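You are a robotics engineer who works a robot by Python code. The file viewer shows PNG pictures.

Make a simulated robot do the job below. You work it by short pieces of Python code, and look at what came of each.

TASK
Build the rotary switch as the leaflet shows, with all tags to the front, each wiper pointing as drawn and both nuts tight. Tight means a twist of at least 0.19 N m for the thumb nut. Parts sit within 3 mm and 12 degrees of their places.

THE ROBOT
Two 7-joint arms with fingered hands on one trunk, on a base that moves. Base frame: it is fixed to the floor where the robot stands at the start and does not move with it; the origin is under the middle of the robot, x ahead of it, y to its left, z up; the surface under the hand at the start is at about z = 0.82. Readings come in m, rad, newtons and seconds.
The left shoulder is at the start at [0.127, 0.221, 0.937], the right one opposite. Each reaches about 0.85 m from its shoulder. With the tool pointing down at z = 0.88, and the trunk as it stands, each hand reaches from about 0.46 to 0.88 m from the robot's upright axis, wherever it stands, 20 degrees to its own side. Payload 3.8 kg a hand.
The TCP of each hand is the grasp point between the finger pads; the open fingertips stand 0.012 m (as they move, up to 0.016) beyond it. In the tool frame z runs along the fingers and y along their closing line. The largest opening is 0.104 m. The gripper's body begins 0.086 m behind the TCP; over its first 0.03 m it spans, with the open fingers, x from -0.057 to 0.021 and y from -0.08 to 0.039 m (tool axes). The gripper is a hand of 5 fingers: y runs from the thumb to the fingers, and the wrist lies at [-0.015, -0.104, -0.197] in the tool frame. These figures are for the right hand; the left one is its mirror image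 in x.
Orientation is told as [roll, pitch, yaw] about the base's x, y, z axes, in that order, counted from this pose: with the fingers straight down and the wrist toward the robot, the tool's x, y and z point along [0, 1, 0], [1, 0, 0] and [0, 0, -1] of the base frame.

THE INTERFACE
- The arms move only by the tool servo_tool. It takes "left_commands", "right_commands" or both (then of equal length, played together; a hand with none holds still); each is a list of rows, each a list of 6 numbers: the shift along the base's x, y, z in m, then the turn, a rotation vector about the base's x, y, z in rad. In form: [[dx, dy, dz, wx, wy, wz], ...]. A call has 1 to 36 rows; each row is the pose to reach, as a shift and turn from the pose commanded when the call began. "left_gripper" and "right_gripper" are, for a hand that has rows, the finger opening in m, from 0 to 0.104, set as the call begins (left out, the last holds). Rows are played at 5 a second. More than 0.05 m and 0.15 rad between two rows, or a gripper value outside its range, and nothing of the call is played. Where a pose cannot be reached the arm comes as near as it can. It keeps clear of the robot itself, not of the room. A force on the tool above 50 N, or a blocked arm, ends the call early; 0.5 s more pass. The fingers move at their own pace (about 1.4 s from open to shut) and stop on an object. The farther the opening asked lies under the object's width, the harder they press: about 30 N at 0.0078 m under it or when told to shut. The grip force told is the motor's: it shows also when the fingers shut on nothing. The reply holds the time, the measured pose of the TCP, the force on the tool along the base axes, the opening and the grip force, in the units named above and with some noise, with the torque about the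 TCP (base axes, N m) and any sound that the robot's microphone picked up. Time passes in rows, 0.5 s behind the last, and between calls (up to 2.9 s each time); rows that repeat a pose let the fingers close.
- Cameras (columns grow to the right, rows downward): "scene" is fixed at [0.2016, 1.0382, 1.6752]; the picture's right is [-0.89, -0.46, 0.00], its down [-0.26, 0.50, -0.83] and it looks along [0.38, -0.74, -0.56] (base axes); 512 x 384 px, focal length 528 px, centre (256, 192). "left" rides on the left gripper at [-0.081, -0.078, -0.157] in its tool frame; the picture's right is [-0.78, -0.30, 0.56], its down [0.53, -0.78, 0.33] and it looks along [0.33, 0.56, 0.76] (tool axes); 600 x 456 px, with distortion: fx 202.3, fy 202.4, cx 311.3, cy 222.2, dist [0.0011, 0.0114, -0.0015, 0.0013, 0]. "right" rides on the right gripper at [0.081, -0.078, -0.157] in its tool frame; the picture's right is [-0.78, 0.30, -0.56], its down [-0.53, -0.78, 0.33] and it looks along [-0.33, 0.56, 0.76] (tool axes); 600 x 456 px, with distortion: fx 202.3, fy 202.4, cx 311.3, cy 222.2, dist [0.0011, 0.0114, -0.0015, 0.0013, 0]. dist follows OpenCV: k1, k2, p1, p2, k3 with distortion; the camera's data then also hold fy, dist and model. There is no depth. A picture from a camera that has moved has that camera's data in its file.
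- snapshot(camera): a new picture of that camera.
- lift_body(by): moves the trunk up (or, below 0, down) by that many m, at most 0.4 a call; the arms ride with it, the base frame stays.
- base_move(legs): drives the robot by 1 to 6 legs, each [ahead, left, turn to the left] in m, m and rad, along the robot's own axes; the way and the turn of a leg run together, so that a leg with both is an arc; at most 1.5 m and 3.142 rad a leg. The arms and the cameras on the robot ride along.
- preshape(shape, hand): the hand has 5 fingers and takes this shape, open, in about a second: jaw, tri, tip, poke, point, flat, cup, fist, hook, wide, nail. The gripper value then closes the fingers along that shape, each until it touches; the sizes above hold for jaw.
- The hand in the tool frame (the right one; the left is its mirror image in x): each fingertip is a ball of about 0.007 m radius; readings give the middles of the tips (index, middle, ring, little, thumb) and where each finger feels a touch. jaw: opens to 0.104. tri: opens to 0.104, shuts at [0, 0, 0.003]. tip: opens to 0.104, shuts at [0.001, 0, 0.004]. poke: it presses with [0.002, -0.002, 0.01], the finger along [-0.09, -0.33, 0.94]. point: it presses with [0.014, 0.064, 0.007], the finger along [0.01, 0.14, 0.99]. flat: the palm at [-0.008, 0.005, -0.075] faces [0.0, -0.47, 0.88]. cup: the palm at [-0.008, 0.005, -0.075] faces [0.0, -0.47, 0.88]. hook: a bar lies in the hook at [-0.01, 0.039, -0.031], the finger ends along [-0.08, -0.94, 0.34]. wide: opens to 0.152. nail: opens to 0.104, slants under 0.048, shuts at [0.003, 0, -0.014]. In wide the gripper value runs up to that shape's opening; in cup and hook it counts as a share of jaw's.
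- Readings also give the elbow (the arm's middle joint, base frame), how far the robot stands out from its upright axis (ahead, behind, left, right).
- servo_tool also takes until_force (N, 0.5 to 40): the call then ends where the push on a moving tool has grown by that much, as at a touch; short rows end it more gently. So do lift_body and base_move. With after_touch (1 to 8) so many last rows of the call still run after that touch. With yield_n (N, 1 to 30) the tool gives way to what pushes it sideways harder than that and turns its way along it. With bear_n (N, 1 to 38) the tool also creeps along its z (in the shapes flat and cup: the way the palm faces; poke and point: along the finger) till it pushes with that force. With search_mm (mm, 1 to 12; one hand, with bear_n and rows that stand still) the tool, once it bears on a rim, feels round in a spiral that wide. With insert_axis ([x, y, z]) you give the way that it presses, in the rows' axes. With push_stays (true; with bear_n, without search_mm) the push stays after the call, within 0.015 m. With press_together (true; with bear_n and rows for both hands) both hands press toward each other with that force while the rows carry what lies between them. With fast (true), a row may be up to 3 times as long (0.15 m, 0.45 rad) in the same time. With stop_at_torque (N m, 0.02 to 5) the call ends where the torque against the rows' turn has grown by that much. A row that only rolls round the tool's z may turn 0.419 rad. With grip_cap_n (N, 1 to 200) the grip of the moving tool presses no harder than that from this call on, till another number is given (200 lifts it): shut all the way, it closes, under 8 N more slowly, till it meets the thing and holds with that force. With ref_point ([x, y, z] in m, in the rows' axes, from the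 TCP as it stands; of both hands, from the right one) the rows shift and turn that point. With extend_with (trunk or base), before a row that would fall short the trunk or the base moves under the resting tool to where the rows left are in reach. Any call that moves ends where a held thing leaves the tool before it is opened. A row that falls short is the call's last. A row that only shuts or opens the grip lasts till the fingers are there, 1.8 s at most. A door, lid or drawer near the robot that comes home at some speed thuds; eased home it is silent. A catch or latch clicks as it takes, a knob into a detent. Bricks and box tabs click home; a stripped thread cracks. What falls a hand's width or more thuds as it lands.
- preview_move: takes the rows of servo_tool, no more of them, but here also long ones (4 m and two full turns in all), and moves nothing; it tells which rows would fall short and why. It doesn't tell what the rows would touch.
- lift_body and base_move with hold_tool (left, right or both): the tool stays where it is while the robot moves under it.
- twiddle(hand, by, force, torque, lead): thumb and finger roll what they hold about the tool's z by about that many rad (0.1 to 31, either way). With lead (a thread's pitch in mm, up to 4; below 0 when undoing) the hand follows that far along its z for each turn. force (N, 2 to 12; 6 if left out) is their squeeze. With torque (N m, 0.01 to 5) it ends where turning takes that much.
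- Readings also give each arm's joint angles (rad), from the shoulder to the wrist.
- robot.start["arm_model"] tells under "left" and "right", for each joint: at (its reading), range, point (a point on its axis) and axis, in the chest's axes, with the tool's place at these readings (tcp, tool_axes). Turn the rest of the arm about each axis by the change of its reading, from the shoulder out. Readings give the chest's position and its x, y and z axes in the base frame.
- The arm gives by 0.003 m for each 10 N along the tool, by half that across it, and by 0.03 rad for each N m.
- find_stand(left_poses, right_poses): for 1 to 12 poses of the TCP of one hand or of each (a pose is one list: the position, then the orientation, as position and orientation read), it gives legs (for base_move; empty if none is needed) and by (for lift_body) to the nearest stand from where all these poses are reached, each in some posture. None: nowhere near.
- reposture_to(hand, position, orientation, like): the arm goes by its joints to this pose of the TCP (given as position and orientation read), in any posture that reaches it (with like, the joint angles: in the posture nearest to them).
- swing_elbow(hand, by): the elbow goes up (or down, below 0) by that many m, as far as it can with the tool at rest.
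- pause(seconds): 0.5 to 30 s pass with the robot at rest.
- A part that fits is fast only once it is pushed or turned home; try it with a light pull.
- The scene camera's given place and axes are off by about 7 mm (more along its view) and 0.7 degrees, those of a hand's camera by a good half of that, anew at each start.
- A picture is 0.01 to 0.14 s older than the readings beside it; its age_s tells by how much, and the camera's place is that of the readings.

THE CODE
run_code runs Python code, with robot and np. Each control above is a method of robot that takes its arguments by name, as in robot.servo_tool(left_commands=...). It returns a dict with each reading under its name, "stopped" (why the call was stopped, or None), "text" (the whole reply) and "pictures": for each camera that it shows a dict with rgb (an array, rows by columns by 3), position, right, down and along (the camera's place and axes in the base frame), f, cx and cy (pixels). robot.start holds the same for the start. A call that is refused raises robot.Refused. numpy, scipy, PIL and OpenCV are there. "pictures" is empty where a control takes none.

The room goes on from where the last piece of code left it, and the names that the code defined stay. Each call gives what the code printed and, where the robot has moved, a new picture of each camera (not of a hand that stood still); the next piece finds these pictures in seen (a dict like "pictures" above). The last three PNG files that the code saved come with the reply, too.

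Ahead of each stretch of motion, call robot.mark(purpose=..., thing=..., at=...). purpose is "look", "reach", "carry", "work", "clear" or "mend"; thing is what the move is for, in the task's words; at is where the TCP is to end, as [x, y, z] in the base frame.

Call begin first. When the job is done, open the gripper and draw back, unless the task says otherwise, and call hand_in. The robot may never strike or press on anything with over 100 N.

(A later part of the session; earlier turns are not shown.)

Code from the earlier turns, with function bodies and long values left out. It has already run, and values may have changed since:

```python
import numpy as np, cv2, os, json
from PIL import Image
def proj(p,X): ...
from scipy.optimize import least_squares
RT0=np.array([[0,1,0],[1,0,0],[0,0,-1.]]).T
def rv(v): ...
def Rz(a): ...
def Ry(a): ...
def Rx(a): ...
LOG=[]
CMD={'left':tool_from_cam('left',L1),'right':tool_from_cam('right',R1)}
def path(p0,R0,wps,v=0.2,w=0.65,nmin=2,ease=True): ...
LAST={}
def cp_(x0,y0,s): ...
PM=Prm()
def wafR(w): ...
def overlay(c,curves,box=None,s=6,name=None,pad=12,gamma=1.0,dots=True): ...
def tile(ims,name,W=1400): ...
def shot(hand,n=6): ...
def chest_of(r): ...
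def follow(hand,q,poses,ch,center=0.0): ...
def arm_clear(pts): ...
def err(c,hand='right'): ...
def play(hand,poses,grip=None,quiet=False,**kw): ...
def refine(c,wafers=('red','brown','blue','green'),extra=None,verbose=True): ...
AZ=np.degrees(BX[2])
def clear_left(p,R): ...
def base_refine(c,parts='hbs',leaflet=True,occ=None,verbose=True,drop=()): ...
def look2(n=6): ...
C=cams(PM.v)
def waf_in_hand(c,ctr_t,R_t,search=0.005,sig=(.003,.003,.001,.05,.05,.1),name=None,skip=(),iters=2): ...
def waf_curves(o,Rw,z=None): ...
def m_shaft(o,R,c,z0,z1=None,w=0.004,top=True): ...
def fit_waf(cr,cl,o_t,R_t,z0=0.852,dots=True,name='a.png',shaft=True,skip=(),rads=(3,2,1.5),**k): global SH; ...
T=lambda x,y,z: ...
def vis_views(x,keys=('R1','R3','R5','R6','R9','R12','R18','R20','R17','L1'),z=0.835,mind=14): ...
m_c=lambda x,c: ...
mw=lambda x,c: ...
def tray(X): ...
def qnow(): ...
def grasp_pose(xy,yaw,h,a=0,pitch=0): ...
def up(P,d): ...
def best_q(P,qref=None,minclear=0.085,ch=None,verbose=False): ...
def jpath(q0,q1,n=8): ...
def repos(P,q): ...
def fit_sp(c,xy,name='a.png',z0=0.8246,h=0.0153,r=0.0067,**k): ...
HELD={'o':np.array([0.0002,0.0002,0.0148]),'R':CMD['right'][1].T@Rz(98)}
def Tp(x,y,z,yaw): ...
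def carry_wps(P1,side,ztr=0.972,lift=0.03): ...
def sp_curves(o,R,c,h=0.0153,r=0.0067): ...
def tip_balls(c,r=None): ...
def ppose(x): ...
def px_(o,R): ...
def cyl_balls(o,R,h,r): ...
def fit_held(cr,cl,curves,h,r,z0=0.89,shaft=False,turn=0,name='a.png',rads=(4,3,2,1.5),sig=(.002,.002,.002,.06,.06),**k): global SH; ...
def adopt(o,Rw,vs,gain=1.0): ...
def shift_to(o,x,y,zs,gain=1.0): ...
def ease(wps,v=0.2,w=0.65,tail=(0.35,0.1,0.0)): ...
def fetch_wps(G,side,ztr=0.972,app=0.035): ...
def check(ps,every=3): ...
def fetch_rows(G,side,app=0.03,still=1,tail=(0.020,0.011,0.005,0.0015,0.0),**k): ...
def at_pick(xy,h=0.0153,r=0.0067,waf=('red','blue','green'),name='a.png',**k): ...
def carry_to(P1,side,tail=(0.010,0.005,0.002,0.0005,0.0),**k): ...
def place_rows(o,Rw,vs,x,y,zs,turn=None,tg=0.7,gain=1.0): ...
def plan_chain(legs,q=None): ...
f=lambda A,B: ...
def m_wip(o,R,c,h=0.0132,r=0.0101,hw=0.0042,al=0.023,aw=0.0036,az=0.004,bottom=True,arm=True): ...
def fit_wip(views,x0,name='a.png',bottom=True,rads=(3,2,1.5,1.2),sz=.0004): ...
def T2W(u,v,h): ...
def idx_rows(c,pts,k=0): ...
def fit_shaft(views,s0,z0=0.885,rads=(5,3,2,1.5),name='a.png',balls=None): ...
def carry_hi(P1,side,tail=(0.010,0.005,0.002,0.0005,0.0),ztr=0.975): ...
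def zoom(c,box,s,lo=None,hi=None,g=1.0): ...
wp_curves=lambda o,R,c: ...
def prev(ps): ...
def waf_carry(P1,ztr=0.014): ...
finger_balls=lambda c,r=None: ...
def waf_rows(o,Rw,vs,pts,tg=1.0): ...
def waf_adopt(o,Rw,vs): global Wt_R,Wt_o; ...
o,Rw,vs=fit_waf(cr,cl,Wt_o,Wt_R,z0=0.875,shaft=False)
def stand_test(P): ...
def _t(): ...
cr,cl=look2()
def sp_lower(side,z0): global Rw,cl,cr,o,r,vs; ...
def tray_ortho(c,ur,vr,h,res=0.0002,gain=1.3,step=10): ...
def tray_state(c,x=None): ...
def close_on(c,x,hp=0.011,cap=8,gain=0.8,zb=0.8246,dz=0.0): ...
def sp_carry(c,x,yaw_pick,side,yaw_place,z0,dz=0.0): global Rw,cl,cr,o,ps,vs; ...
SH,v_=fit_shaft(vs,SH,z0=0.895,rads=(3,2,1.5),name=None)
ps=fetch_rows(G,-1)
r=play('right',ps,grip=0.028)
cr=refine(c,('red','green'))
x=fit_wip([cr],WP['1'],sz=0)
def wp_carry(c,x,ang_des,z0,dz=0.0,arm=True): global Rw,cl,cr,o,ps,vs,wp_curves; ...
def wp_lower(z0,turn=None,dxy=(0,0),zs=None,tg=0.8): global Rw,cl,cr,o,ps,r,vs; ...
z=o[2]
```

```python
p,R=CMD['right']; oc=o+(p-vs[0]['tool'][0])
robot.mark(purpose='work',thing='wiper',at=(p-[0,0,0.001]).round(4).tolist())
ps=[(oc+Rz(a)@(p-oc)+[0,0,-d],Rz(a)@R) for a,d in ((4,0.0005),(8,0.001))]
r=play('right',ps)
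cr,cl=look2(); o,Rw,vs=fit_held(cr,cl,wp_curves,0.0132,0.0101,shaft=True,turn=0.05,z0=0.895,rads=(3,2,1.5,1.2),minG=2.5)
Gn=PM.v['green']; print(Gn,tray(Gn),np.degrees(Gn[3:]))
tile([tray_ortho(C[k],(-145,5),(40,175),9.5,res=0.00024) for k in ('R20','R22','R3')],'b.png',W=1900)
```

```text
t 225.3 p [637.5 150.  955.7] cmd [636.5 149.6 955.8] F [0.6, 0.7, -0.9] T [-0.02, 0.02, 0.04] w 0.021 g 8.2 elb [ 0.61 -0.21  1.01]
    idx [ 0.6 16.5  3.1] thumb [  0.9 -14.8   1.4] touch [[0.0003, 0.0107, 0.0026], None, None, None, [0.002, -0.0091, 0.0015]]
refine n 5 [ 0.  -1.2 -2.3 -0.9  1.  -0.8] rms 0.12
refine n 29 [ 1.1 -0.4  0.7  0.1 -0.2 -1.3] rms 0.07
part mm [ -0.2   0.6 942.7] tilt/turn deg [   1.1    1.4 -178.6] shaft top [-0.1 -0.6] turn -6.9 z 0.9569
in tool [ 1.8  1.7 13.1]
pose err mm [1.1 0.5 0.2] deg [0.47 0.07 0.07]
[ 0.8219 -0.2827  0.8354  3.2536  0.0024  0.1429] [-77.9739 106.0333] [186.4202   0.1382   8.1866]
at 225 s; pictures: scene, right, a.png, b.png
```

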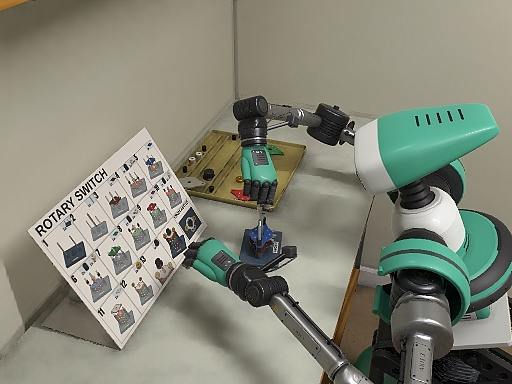

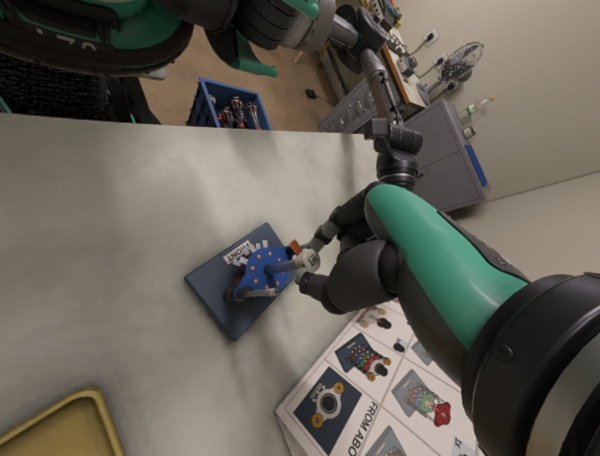

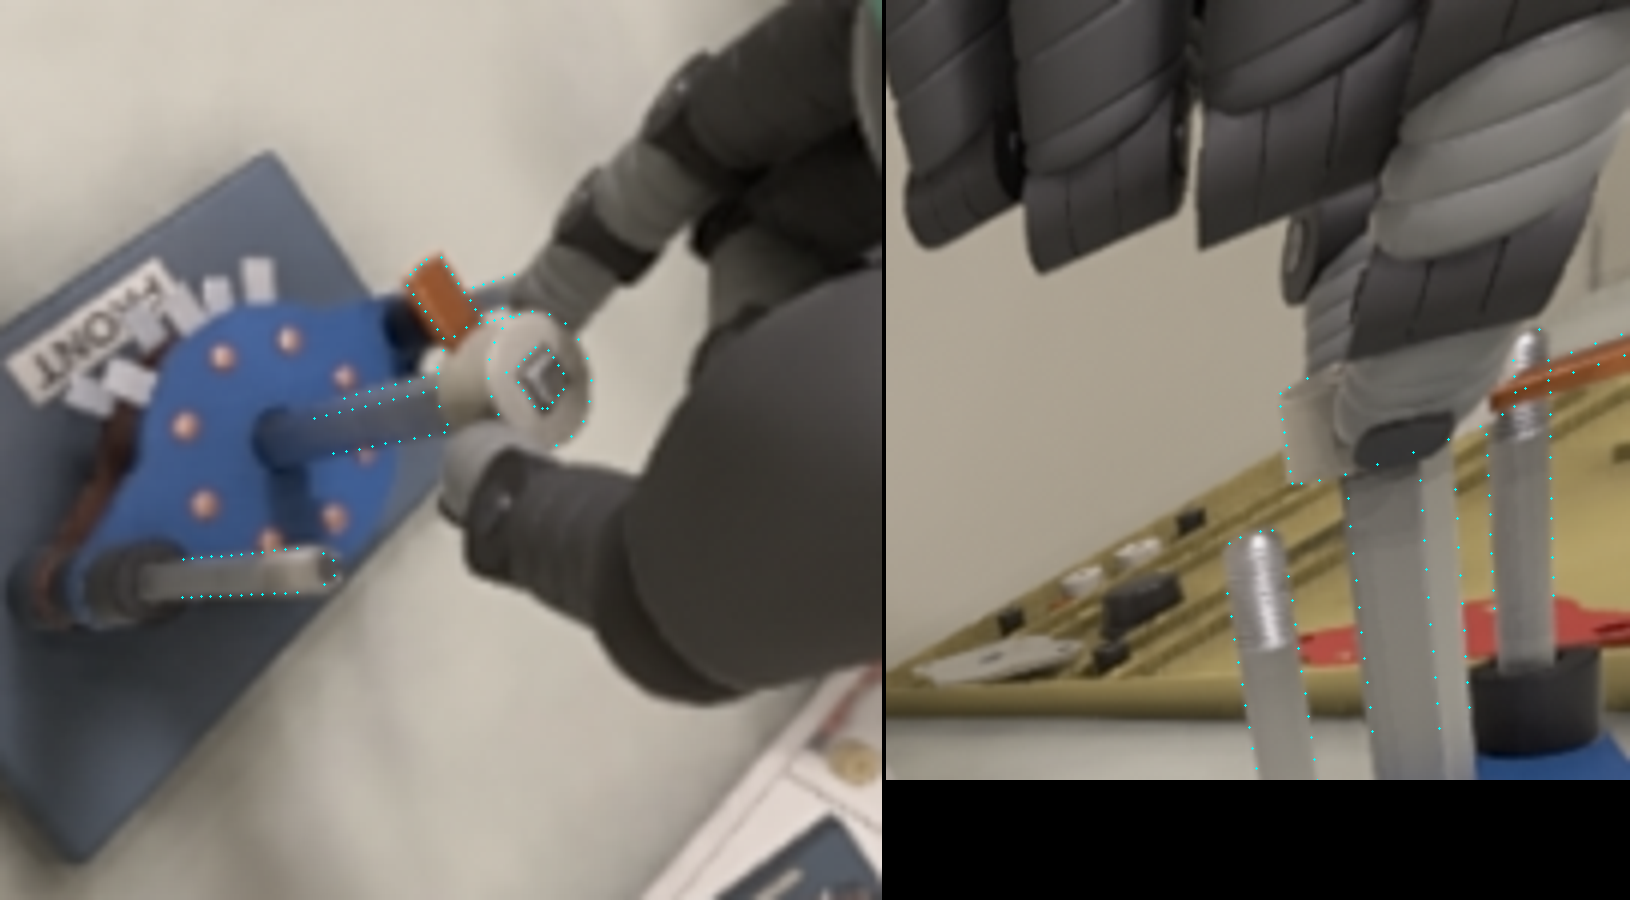

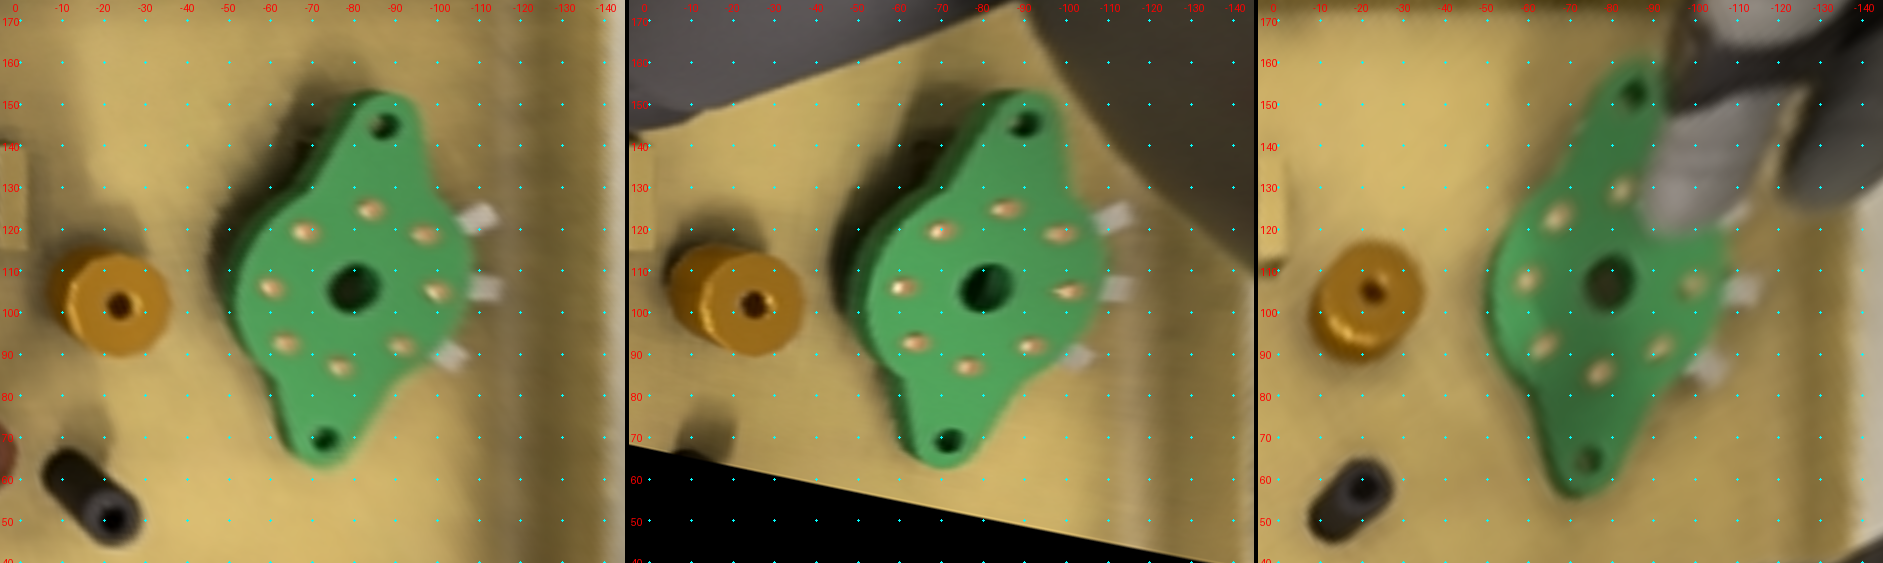

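```python
Rg=wafR(Gn); gmid=Gn[:3]-Rg[:,2]*0.0022
G=grasp_pose(gmid[:2]+np.array([np.cos(np.radians(80.4)),np.sin(np.radians(80.4))])*0.0003,80.4,0.0090); H=up(G,0.016)
ps=fetch_rows(H,0,app=0.025,tail=(0.014,0.006,0.002,0.0),ztr=0.975); check(ps)
robot.mark(purpose='reach',thing='green wafer',at=G[0].round(4).tolist())
r=play('right',ps,grip=0.062)
c=shot('right',8); err(c); cr=refine(c,('red','green')); err(cr); tray_state(cr,gmid)
p,R=cr['tool']; overlay(cr,waf_curves(Gn[:3],Rg),s=8,pad=25,gamma=0.8,name='a.png')
print('wafer centre in tool',(R.T@(gmid-p)*1000).round(1))
cl=base_refine(shot('left',6)); zoom(cl,(440,0,600,300),4).save('b.png')
```

```text
rows 21 min clear 0.061 min margin 0.34 max err 0.0001 end q [ 2.08  1.18 -1.3   1.23  2.07 -1.61 -1.07] elbow [ 0.51 -0.43  0.95]
every row is in reach
t 231.3 p [ 820.9 -282.   852.3] cmd [ 822.9 -282.1  853.5] F [0.2, -0.5, 0.2] T [-0.05, -0.01, -0.05] w 0.0606 g 0.1 elb [ 0.51 -0.43  0.95]
    idx [-0.3 37.9  3.7] thumb [  0.5 -39.5   3. ] touch None
pose err mm [-2.2  1.8  1.6] deg [ 0.08 -0.47  0.32]
refine n 16 [ 1.  -0.5  0.3 -2.3 -0.4  1.3] rms 0.13
pose err mm [-1.2  1.3  1.8] deg [-0.05 -0.49  0.4 ]
idx [-40.  117.6] h 27.3; thumb [-113.8   94. ] h 27.9; part [-78.  106.3]
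wafer centre in tool [-0.6 -1.7 22.1]
refine n 29 [ 1.3 -0.6  0.8  0.1 -0.2 -1.4] rms 0.06
at 231 s; pictures: scene, right, a.png, b.png
```

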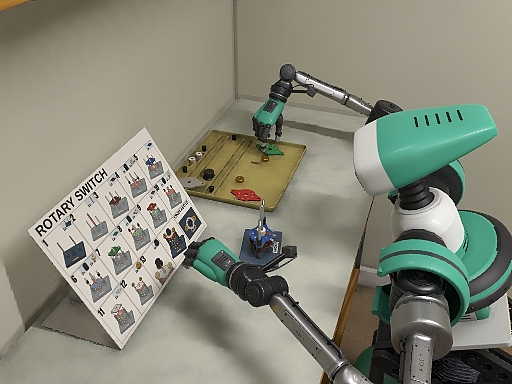

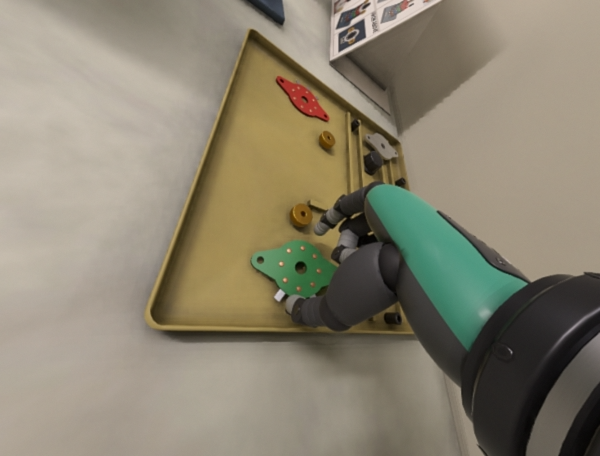

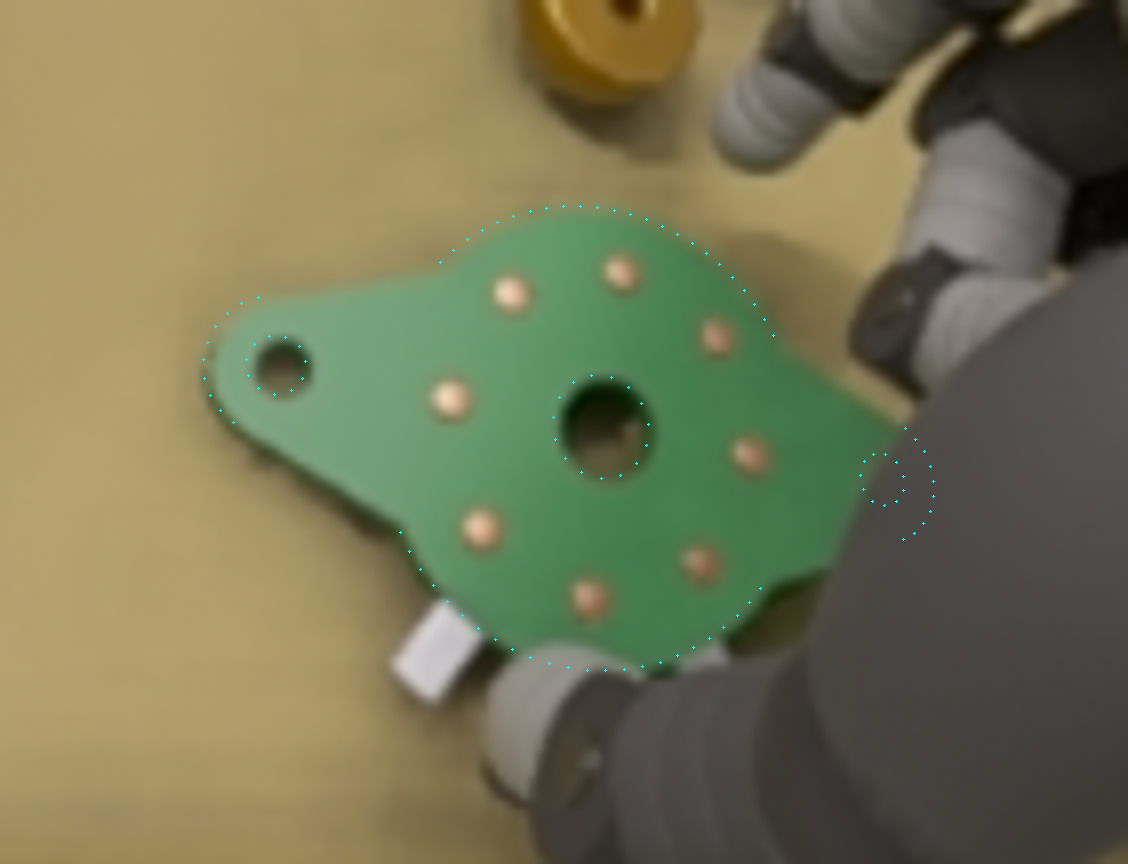

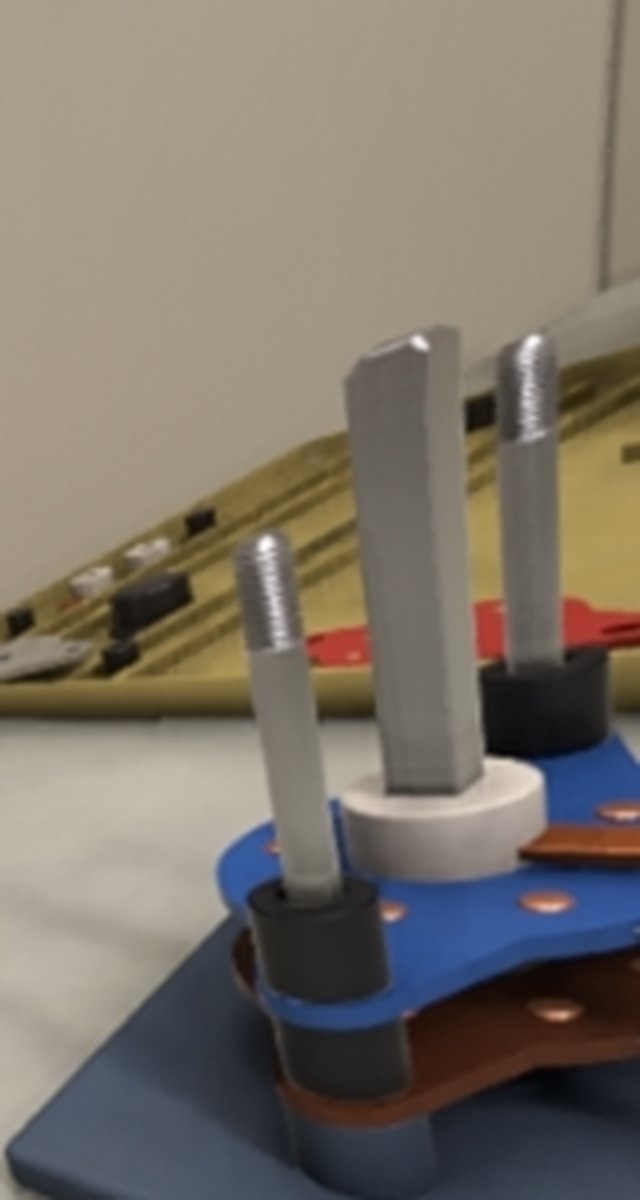

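```python
p,R=CMD['right']; d=cr['tool'][1]@np.array([-0.0007,-0.0015,0.0]); d[2]=0
ps=[(p+d*k+[0,0,-z],R) for k,z in ((0.7,0.005),(1,0.010),(1,0.014),(1,0.017),(1,0.0185),(1,0.019))]
r=play('right',ps,until_force=2.0)
c=shot('right',6); cr=refine(c,('red','green')); err(cr); p,R=cr['tool']; tray_state(cr,gmid)
print('wafer centre in tool',(R.T@(gmid-p)*1000).round(1))
```

```text
t 233.3 p [ 825.  -283.   835.3] cmd [ 823.4 -283.7  835.3] F [-0.8, 0.6, 1.1] T [0.07, 0.0, 0.03] w 0.0606 g 0.1 elb [ 0.51 -0.43  0.94]
    idx [-0.3 37.9  3.7] thumb [  0.3 -39.2   3.3] touch [[0.0029, 0.0412, 0.0117], None, None, None, None]
    >> stopped in row 6 (right hand): the force on the tool changed by as much as was asked; the commanded pose now lies on the row's line, as far along as the tool got
refine n 16 [-0.2  1.7  1.1 -0.7  0.3  2.3] rms 0.34
pose err mm [1.1 1.5 1.6] deg [ 0.01 -0.49  0.37]
idx [-41.7 120.1] h 8.8; thumb [-115.2   96.9] h 9.1; part [-78.  106.3]
wafer centre in tool [ 2.2 -0.8  3.6]
at 233 s; pictures: scene, right
```

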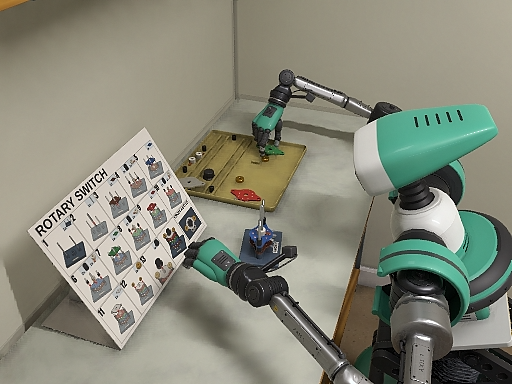

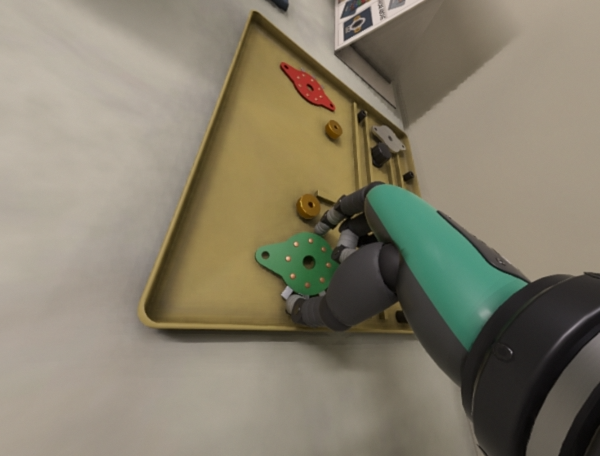

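```python
p,R=CMD['right']; d=cr['tool'][1]@np.array([0.0019,0,0.0]); d[2]=0.0002; P=(p+d,R)
r=play('right',[P,P],grip=0.0,grip_cap_n=8)
t=r['right_touch']
if t and t[0] is not None and t[4] is not None:
    robot.mark(purpose='carry',thing='green wafer',at=up(P,0.028)[0].round(4).tolist())
    r=play('right',[up(P,d) for d in (0.004,0.014,0.028)])
c=shot('right',8); cr=refine(c,('red',)); err(cr)
W_o,W_R=waf_in_hand(cr,[0.0003,-0.0007,0.0015],P[1].T@Rg,name='a.png',sig=(.003,.003,.001,.12,.12,.1))
```

```text
t 234.9 p [ 821.2 -283.7  836.7] cmd [ 821.5 -283.4  835.5] F [-0.5, -1.2, 5.7] T [-0.17, 0.04, 0.01] w 0.0374 g 7.8 elb [ 0.5  -0.43  0.94]
    idx [ 0.1 23.3  2.5] thumb [  0.2 -28.6   3.5] touch [[0.0016, 0.0266, -0.0129], None, None, None, [-0.0004, -0.0255, 0.0075]]
t 236.3 p [ 820.3 -284.   860.8] cmd [ 820.3 -284.   860.8] F [-0.4, 0.0, 0.4] T [0.02, 0.01, -0.01] w 0.0125 g 0.0 elb [ 0.51 -0.43  0.95]
    idx [-0.1 11.3  3.5] thumb [ -0.1 -13.1   2.5] touch None
    >> stopped in row 3 (right hand): the held thing left the tool; the commanded pose is now the measured one
refine n 8 [ 0.2  0.   0.3  0.3  0.1 -0.4] rms 0.09
pose err mm [0.4 1.5 1.7] deg [-0.   -0.12 -0.01]
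dots [0, 1, 3, 5, 6, 7] ctr [-0.7  6.2 -2.8] drot deg [-30.4  -5.    4.7] sd [0.8 0.8 1.4] [1.5 1.4 0.5] res [[1.42, 0.19], [-3.33, -1.62], [0.32, 0.24], [-1.62, -2.01], [0.22, 4.95], [-0.14, -0.04]]
at 236 s; pictures: scene, right, a.png
```

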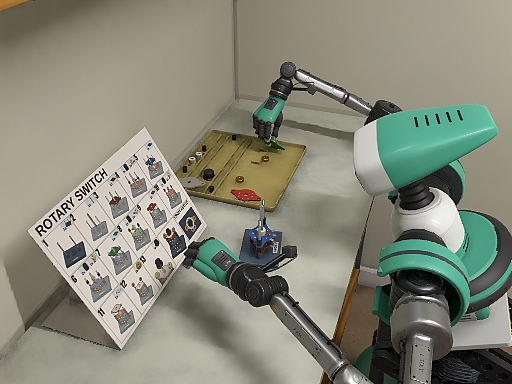

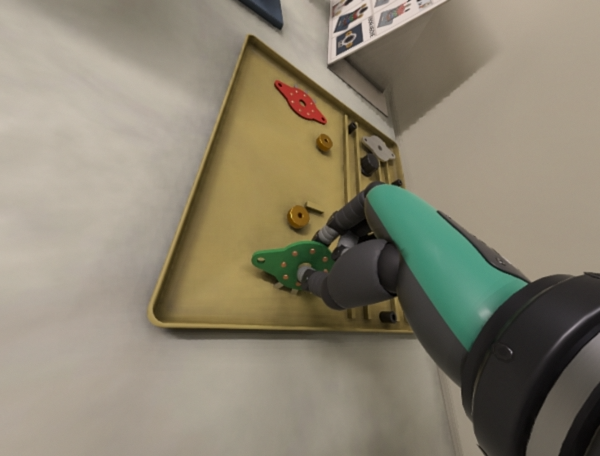

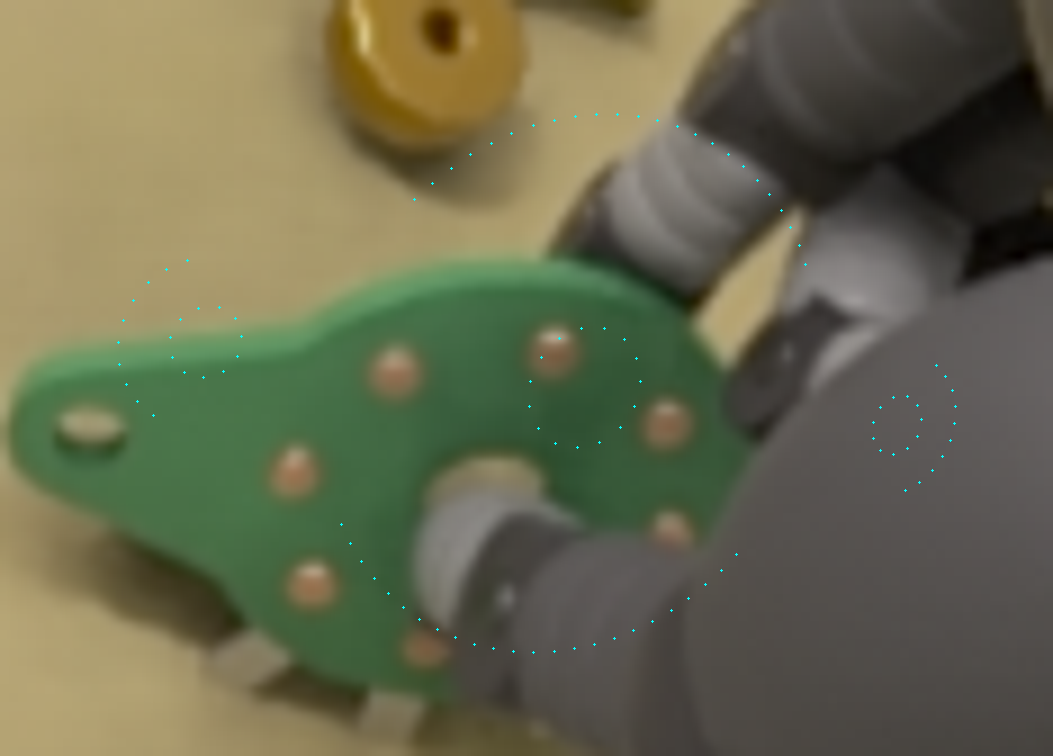

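```python
c=shot('right',12); cr=refine(c,('red',)); p,R=cr['tool']
def waf_from_dots(c,uvs,js,o0,R0):
    ang=np.array(js)*np.pi/4; L=np.c_[.02*np.cos(ang),.02*np.sin(ang),np.zeros(len(js))]
    o_=least_squares(lambda x:(proj(c,o0+x[:3]+L@(R0@rv(x[3:])).T)-np.array(uvs)).ravel(),np.zeros(6),x_scale=[.01]*3+[.1]*3)
    print('rms',np.sqrt(np.mean(o_.fun**2)).round(2)); return o0+o_.x[:3],R0@rv(o_.x[3:])
box=(245,215,365,305); zoom(cr,box,10,g=0.75).save('a.png')
s=robot.snapshot(camera='scene')['pictures']['scene']; Image.fromarray(s['rgb']).crop((235,110,315,180)).resize((960,840),Image.LANCZOS).save('b.png')
print(LAST['r']['text'].split('right_position')[1][:600])
```

```text
refine n 8 [ 0.2  0.   0.3  0.4  0.1 -0.4] rms 0.09
: [0.8203, -0.284, 0.8608]
right_orientation: [-0.007, -0.001, 1.408]
right_wrist_force: [-0.4, 0.0, 0.4]
right_torque: [0.02, 0.01, -0.01]
right_width: 0.0125
right_grasp_force: 0.0
right_shape: tip
right_fingertips: [[-0.0001, 0.0113, 0.0035], [-0.0083, -0.004, -0.0484], [-0.026, -0.0069, -0.0559], [-0.0367, -0.0093, -0.062], [-0.0001, -0.0131, 0.0025]]
right_joint angles: [2.112, 1.187, -1.304, 1.243, 2.079, -1.627, -1.063]
right_elbow: [0.5061, -0.4295, 0.9515]
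right joints allow a turn about the tool's z of: [3.665, -0.698]
trunk travel left (down, up): [-0.043, 0.413]
robot x, y, heading
at 236 s; pictures: a.png, b.png
```

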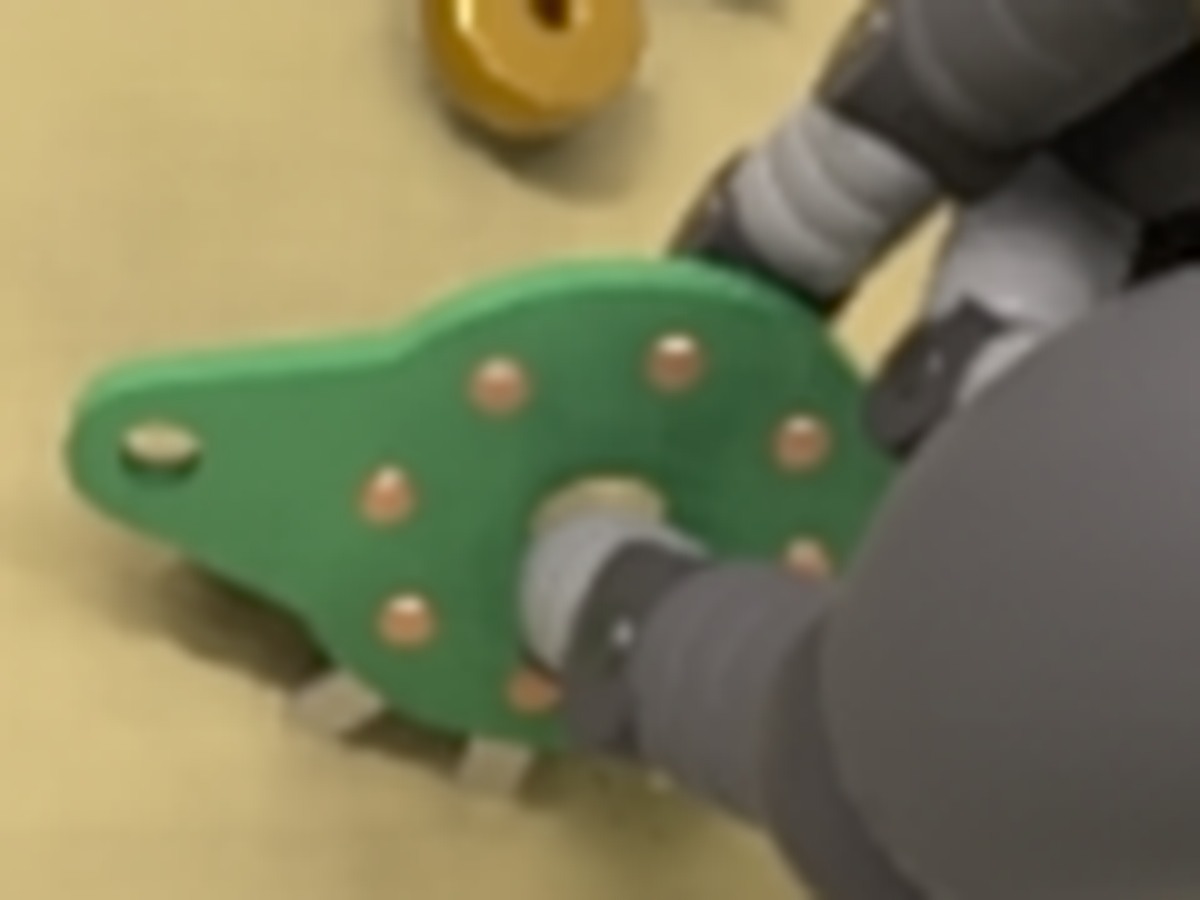

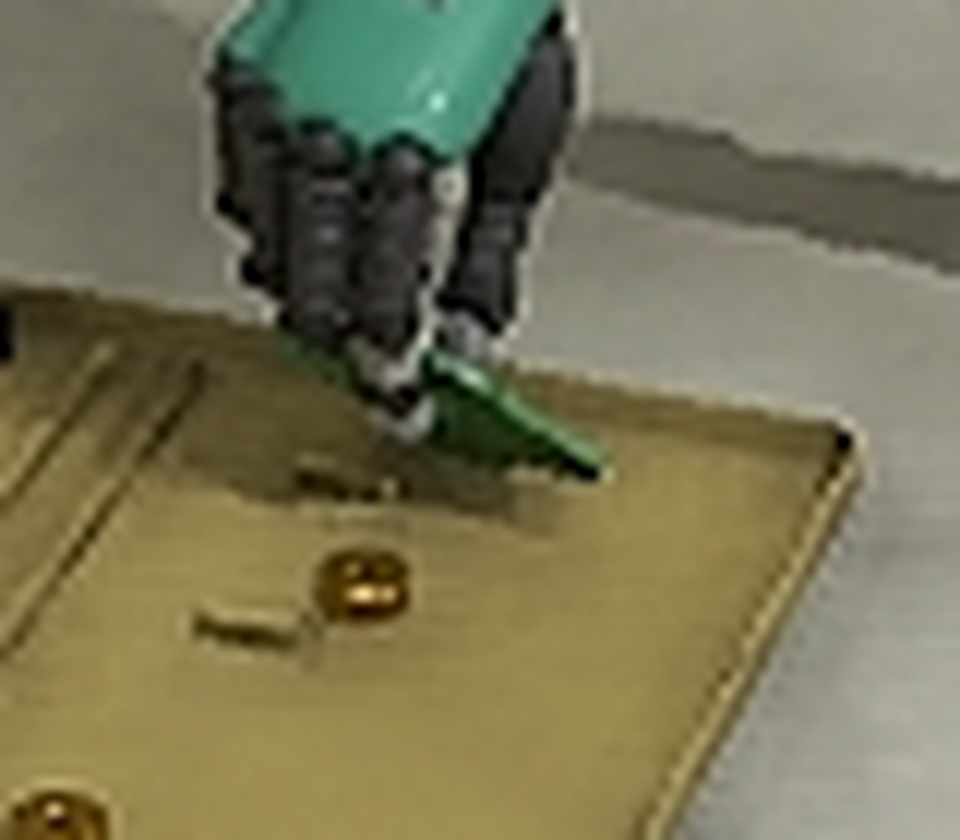

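```python
a_=cp_(245,215,10)
uvs=[a_(*q) for q in ((386,495),(407,620),(533,686),(801,441),(675,362),(498,384))]
for t0 in (-50,-20):
    og,Rg2=waf_from_dots(cr,uvs,[0,1,2,5,6,7],Gn[:3]+[0,0,0.015],Rg@Rx(t0))
    print(tray(og).round(1),(og[2]-0.8244)*1000,'normal',Rg2[:,2].round(2),'tilt',np.degrees(np.arccos(Rg2[2,2])).round(1),'long',Rg2[:,0].round(2))
    for nm,X in (('tag0',(0,36)),('tag near',(19,30.5)),('tag far',(-19,30.5)),('ear near',(48,0)),('ear far',(-48,0)),('top rim',(0,-28))):
        Y=og+Rg2@np.array([X[0],X[1],-2])/1000; print('   ',nm,tray(Y).round(1),round((Y[2]-0.8244)*1000,1))
Tt=np.array(LAST['r']['right_fingertips'])
for k in (0,4): print('tip in wafer frame',(Rg2.T@(p+R@Tt[k]-og)*1000).round(1),tray(p+R@Tt[k]).round(1),((p+R@Tt[k])[2]-0.8244)*1000)
overlay(cr,waf_curves(og,Rg2),s=8,pad=15,gamma=0.8,name='a.png')
```

```text
rms 0.03
[-83.2 101.7] 31.917576813350944 normal [-0.05 -0.83  0.55] tilt 56.4 long [-0.97 -0.1  -0.23]
    tag0 [-102.2  108.2] 2.0
    tag near [-98.4  88.8] 2.0
    tag far [-99.7 125.7] 10.8
    ear near [-79.9  55.4] 19.7
    ear far [-83.1 148.7] 41.9
    top rim [-65.4  97.3] 53.2
rms 0.03
[-83.2 101.7] 31.917576911530965 normal [-0.05 -0.83  0.55] tilt 56.4 long [-0.97 -0.1  -0.23]
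    tag0 [-102.2  108.2] 2.0
    tag near [-98.4  88.8] 2.0
    tag far [-99.7 125.7] 10.8
    ear near [-79.9  55.4] 19.7
    ear far [-83.1 148.7] 41.9
    top rim [-65.4  97.3] 53.2
tip in wafer frame [ -6.5 -10.4 -12.9] [-66.9 108.3] 34.571189268075784
tip in wafer frame [-0.5  1.   7.8] [-90.2 101.1] 35.53945020970484
at 236 s; pictures: a.png
```

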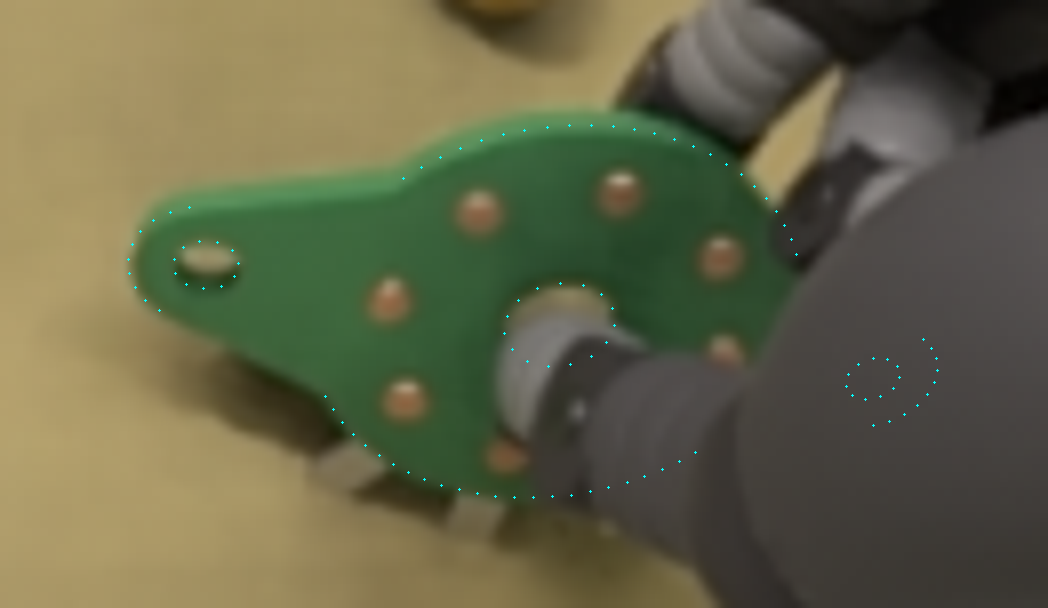

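```python
def Rpose(yaw,pitch,a=0): return Rz(yaw)@Ry(pitch)@Rx(a)@RT0
ofs=CMD['right'][0]-cr['tool'][0]
R1=Rpose(86.5,30); X1=T2W(-75.5,102,45.5); P1=(X1-R1@np.array([0,-0.0007,0.003])+ofs*0.5,R1)
l1=path(*CMD['right'],[P1],v=0.03,w=0.4); print(len(l1))
R2=Rpose(30,30); 
piv=T2W(27,166,0); d2=np.array([np.cos(np.radians(30)),np.sin(np.radians(30)),0]); X2=piv+d2*0.052*0.5+[0,0,0.052*0.866]
P2=(X2-R2@np.array([0,-0.0007,0.003]),R2)
l2=path(*P1,[up(P1,0.03),up(P2,0.03),P2])
plan_chain([l1,l2]); print(prev(l1+l2))
for P in [CMD['right']]+l1[1::2]:
    print([ (Rg2.T@(P[0]-ofs+P[1]@t-og)*1000).round(1) for t in (Tt[0],Tt[4],np.array([0,0.0198,-0.009]),np.array([0,0.0275,-0.033]))])
```

```text
9
rows 9 min clear 0.062 min margin 0.14 max err 0.0001 end q [ 2.26  0.99 -1.43  1.28  1.71 -1.87 -0.99] elbow [ 0.55 -0.39  0.98] wrist [ 0.83 -0.27  1.09]
rows 12 min clear 0.082 min margin 0.08 max err 0.0000 end q [ 2.27  0.52 -1.5   0.75  1.6  -1.75 -0.1 ] elbow [ 0.61 -0.27  1.  ] wrist [ 0.91 -0.17  1.09]
every row is in reach
[array([ -6.5, -10.4, -12.9]), array([-0.5,  1. ,  7.9]), array([-11.4, -24.7, -13. ]), array([-18.7, -47.7,  -6.1])]
[array([ -6.1, -11.3, -12.8]), array([-0.9, -1.5,  8.9]), array([-10.9, -25.6, -14.2]), array([-18.4, -49.1,  -9.2])]
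[array([ -5.3, -13. , -12.5]), array([-1.7, -6.2, 10.7]), array([ -9.9, -27. , -16. ]), array([-17.4, -51. , -14.8])]
[array([ -4.6, -14.7, -11.8]), array([ -2.6, -11. ,  12.2]), array([ -8.7, -28.1, -17.5]), array([-16.1, -52.1, -20. ])]
[array([ -4. , -16.2, -11.1]), array([ -3.4, -15.2,  13.3]), array([ -7.7, -28.8, -18.5]), array([-14.6, -52.4, -24.2])]
at 236 s; pictures: scene
```

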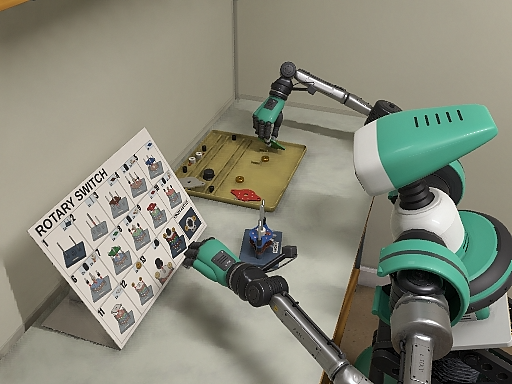

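```python
robot.mark(purpose='mend',thing='green wafer',at=P1[0].round(4).tolist())
r=play('right',l1,grip=0.016,until_force=3)
c=shot('right',10); cr=refine(c,('red',)); err(cr); p,R=cr['tool']
W_o,W_R=waf_in_hand(cr,R.T@(og-p),R.T@Rg2,search=0.005,name='a.png',sig=(.004,.004,.004,.15,.15,.1),skip=(3,4,6))
Tt=np.array(LAST['r']['right_fingertips']); print([(W_R.T@(Tt[k]-W_o)*1000).round(1) for k in (0,4)], 'tilt',np.degrees(np.arccos((R@W_R)[2,2])))
```

```text
t 238.7 p [ 817.4 -279.3  871.3] cmd [ 817.5 -279.4  871.3] F [-0.5, 0.6, -0.5] T [0.02, 0.01, 0.01] w 0.0155 g 0.0 elb [ 0.55 -0.39  0.97]
    idx [ 0.8 15.2  4.3] thumb [  0.5 -16.    2.2] touch None
refine n 8 [ 0.1  1.4  2.4  2.1  0.2 -0.2] rms 0.09
pose err mm [0.3 2.  3.4] deg [ 0.08 -0.35 -0.02]
dots [0, 1, 2, 5, 7] ctr [ 0.5  0.2 18.4] drot deg [ 7.1 -1.5  4.6] sd [0.4 0.5 1.1] [0.7 0.6 0.9] res [[0.11, 0.09], [0.72, 0.48], [-3.54, -0.4], [0.11, 0.11], [-0.24, -0.26]]
[array([ -5.5, -15.7, -12. ]), array([ -4.6, -12. ,  19. ])] tilt 49.190110518161994
at 239 s; pictures: scene, right, a.png
```

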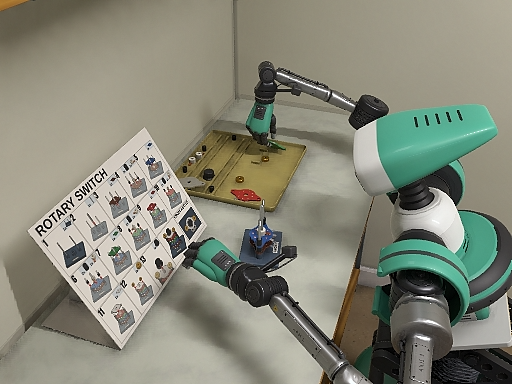

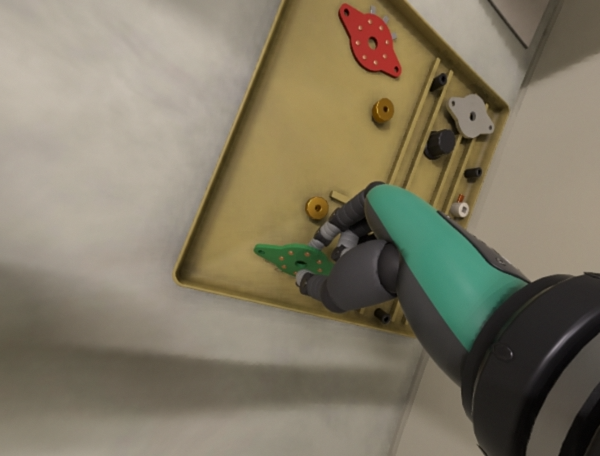

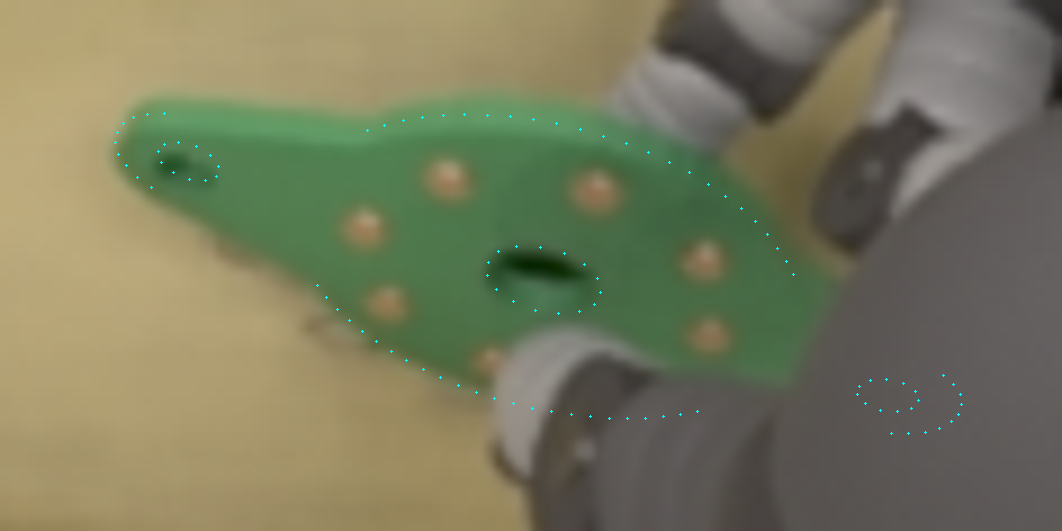

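```python
r=play('right',[CMD['right']],grip=0.0,grip_cap_n=8)
t=r['right_touch']; P=CMD['right']
if t and t[0] is not None and t[4] is not None:
    r=play('right',[up(P,d) for d in (0.004,0.014,0.028)])
c=shot('right',10); cr=refine(c,('red',)); err(cr); p,R=cr['tool']
zoom(cr,(245,225,355,305),11,g=0.75).save('a.png')
```

```text
t 239.8 p [ 817.3 -279.3  871.3] cmd [ 817.5 -279.4  871.3] F [-0.27, 0.19, -0.01] T [0.0, 0.0, 0.0] w 0.0005 g 8.7 elb [ 0.55 -0.39  0.97]
    idx [0.9 6.7 3.8] thumb [-0.4 -8.3  2.9] touch [[0.0012, 0.0013, 0.0036], None, None, None, [-0.0003, -0.0024, 0.0041]]
t 241.5 p [ 817.4 -279.5  900.7] cmd [ 817.5 -279.4  899.3] F [0.1, -0.2, -0.8] T [0.0, 0.03, 0.01] w 0.0005 g 8.2 elb [ 0.55 -0.38  0.99]
    idx [1.9 5.4 4.6] thumb [-0.4 -8.3  2.9] touch [[0.0013, 0.0008, 0.0037], None, None, None, [0.0013, -0.0029, 0.0026]]
refine n 8 [ 0.7  0.7  0.5  0.7 -0.2 -0.8] rms 0.06
pose err mm [-0.4  1.4  2.2] deg [ 0.17 -0.22 -0.15]
at 241 s; pictures: scene, right, a.png
```

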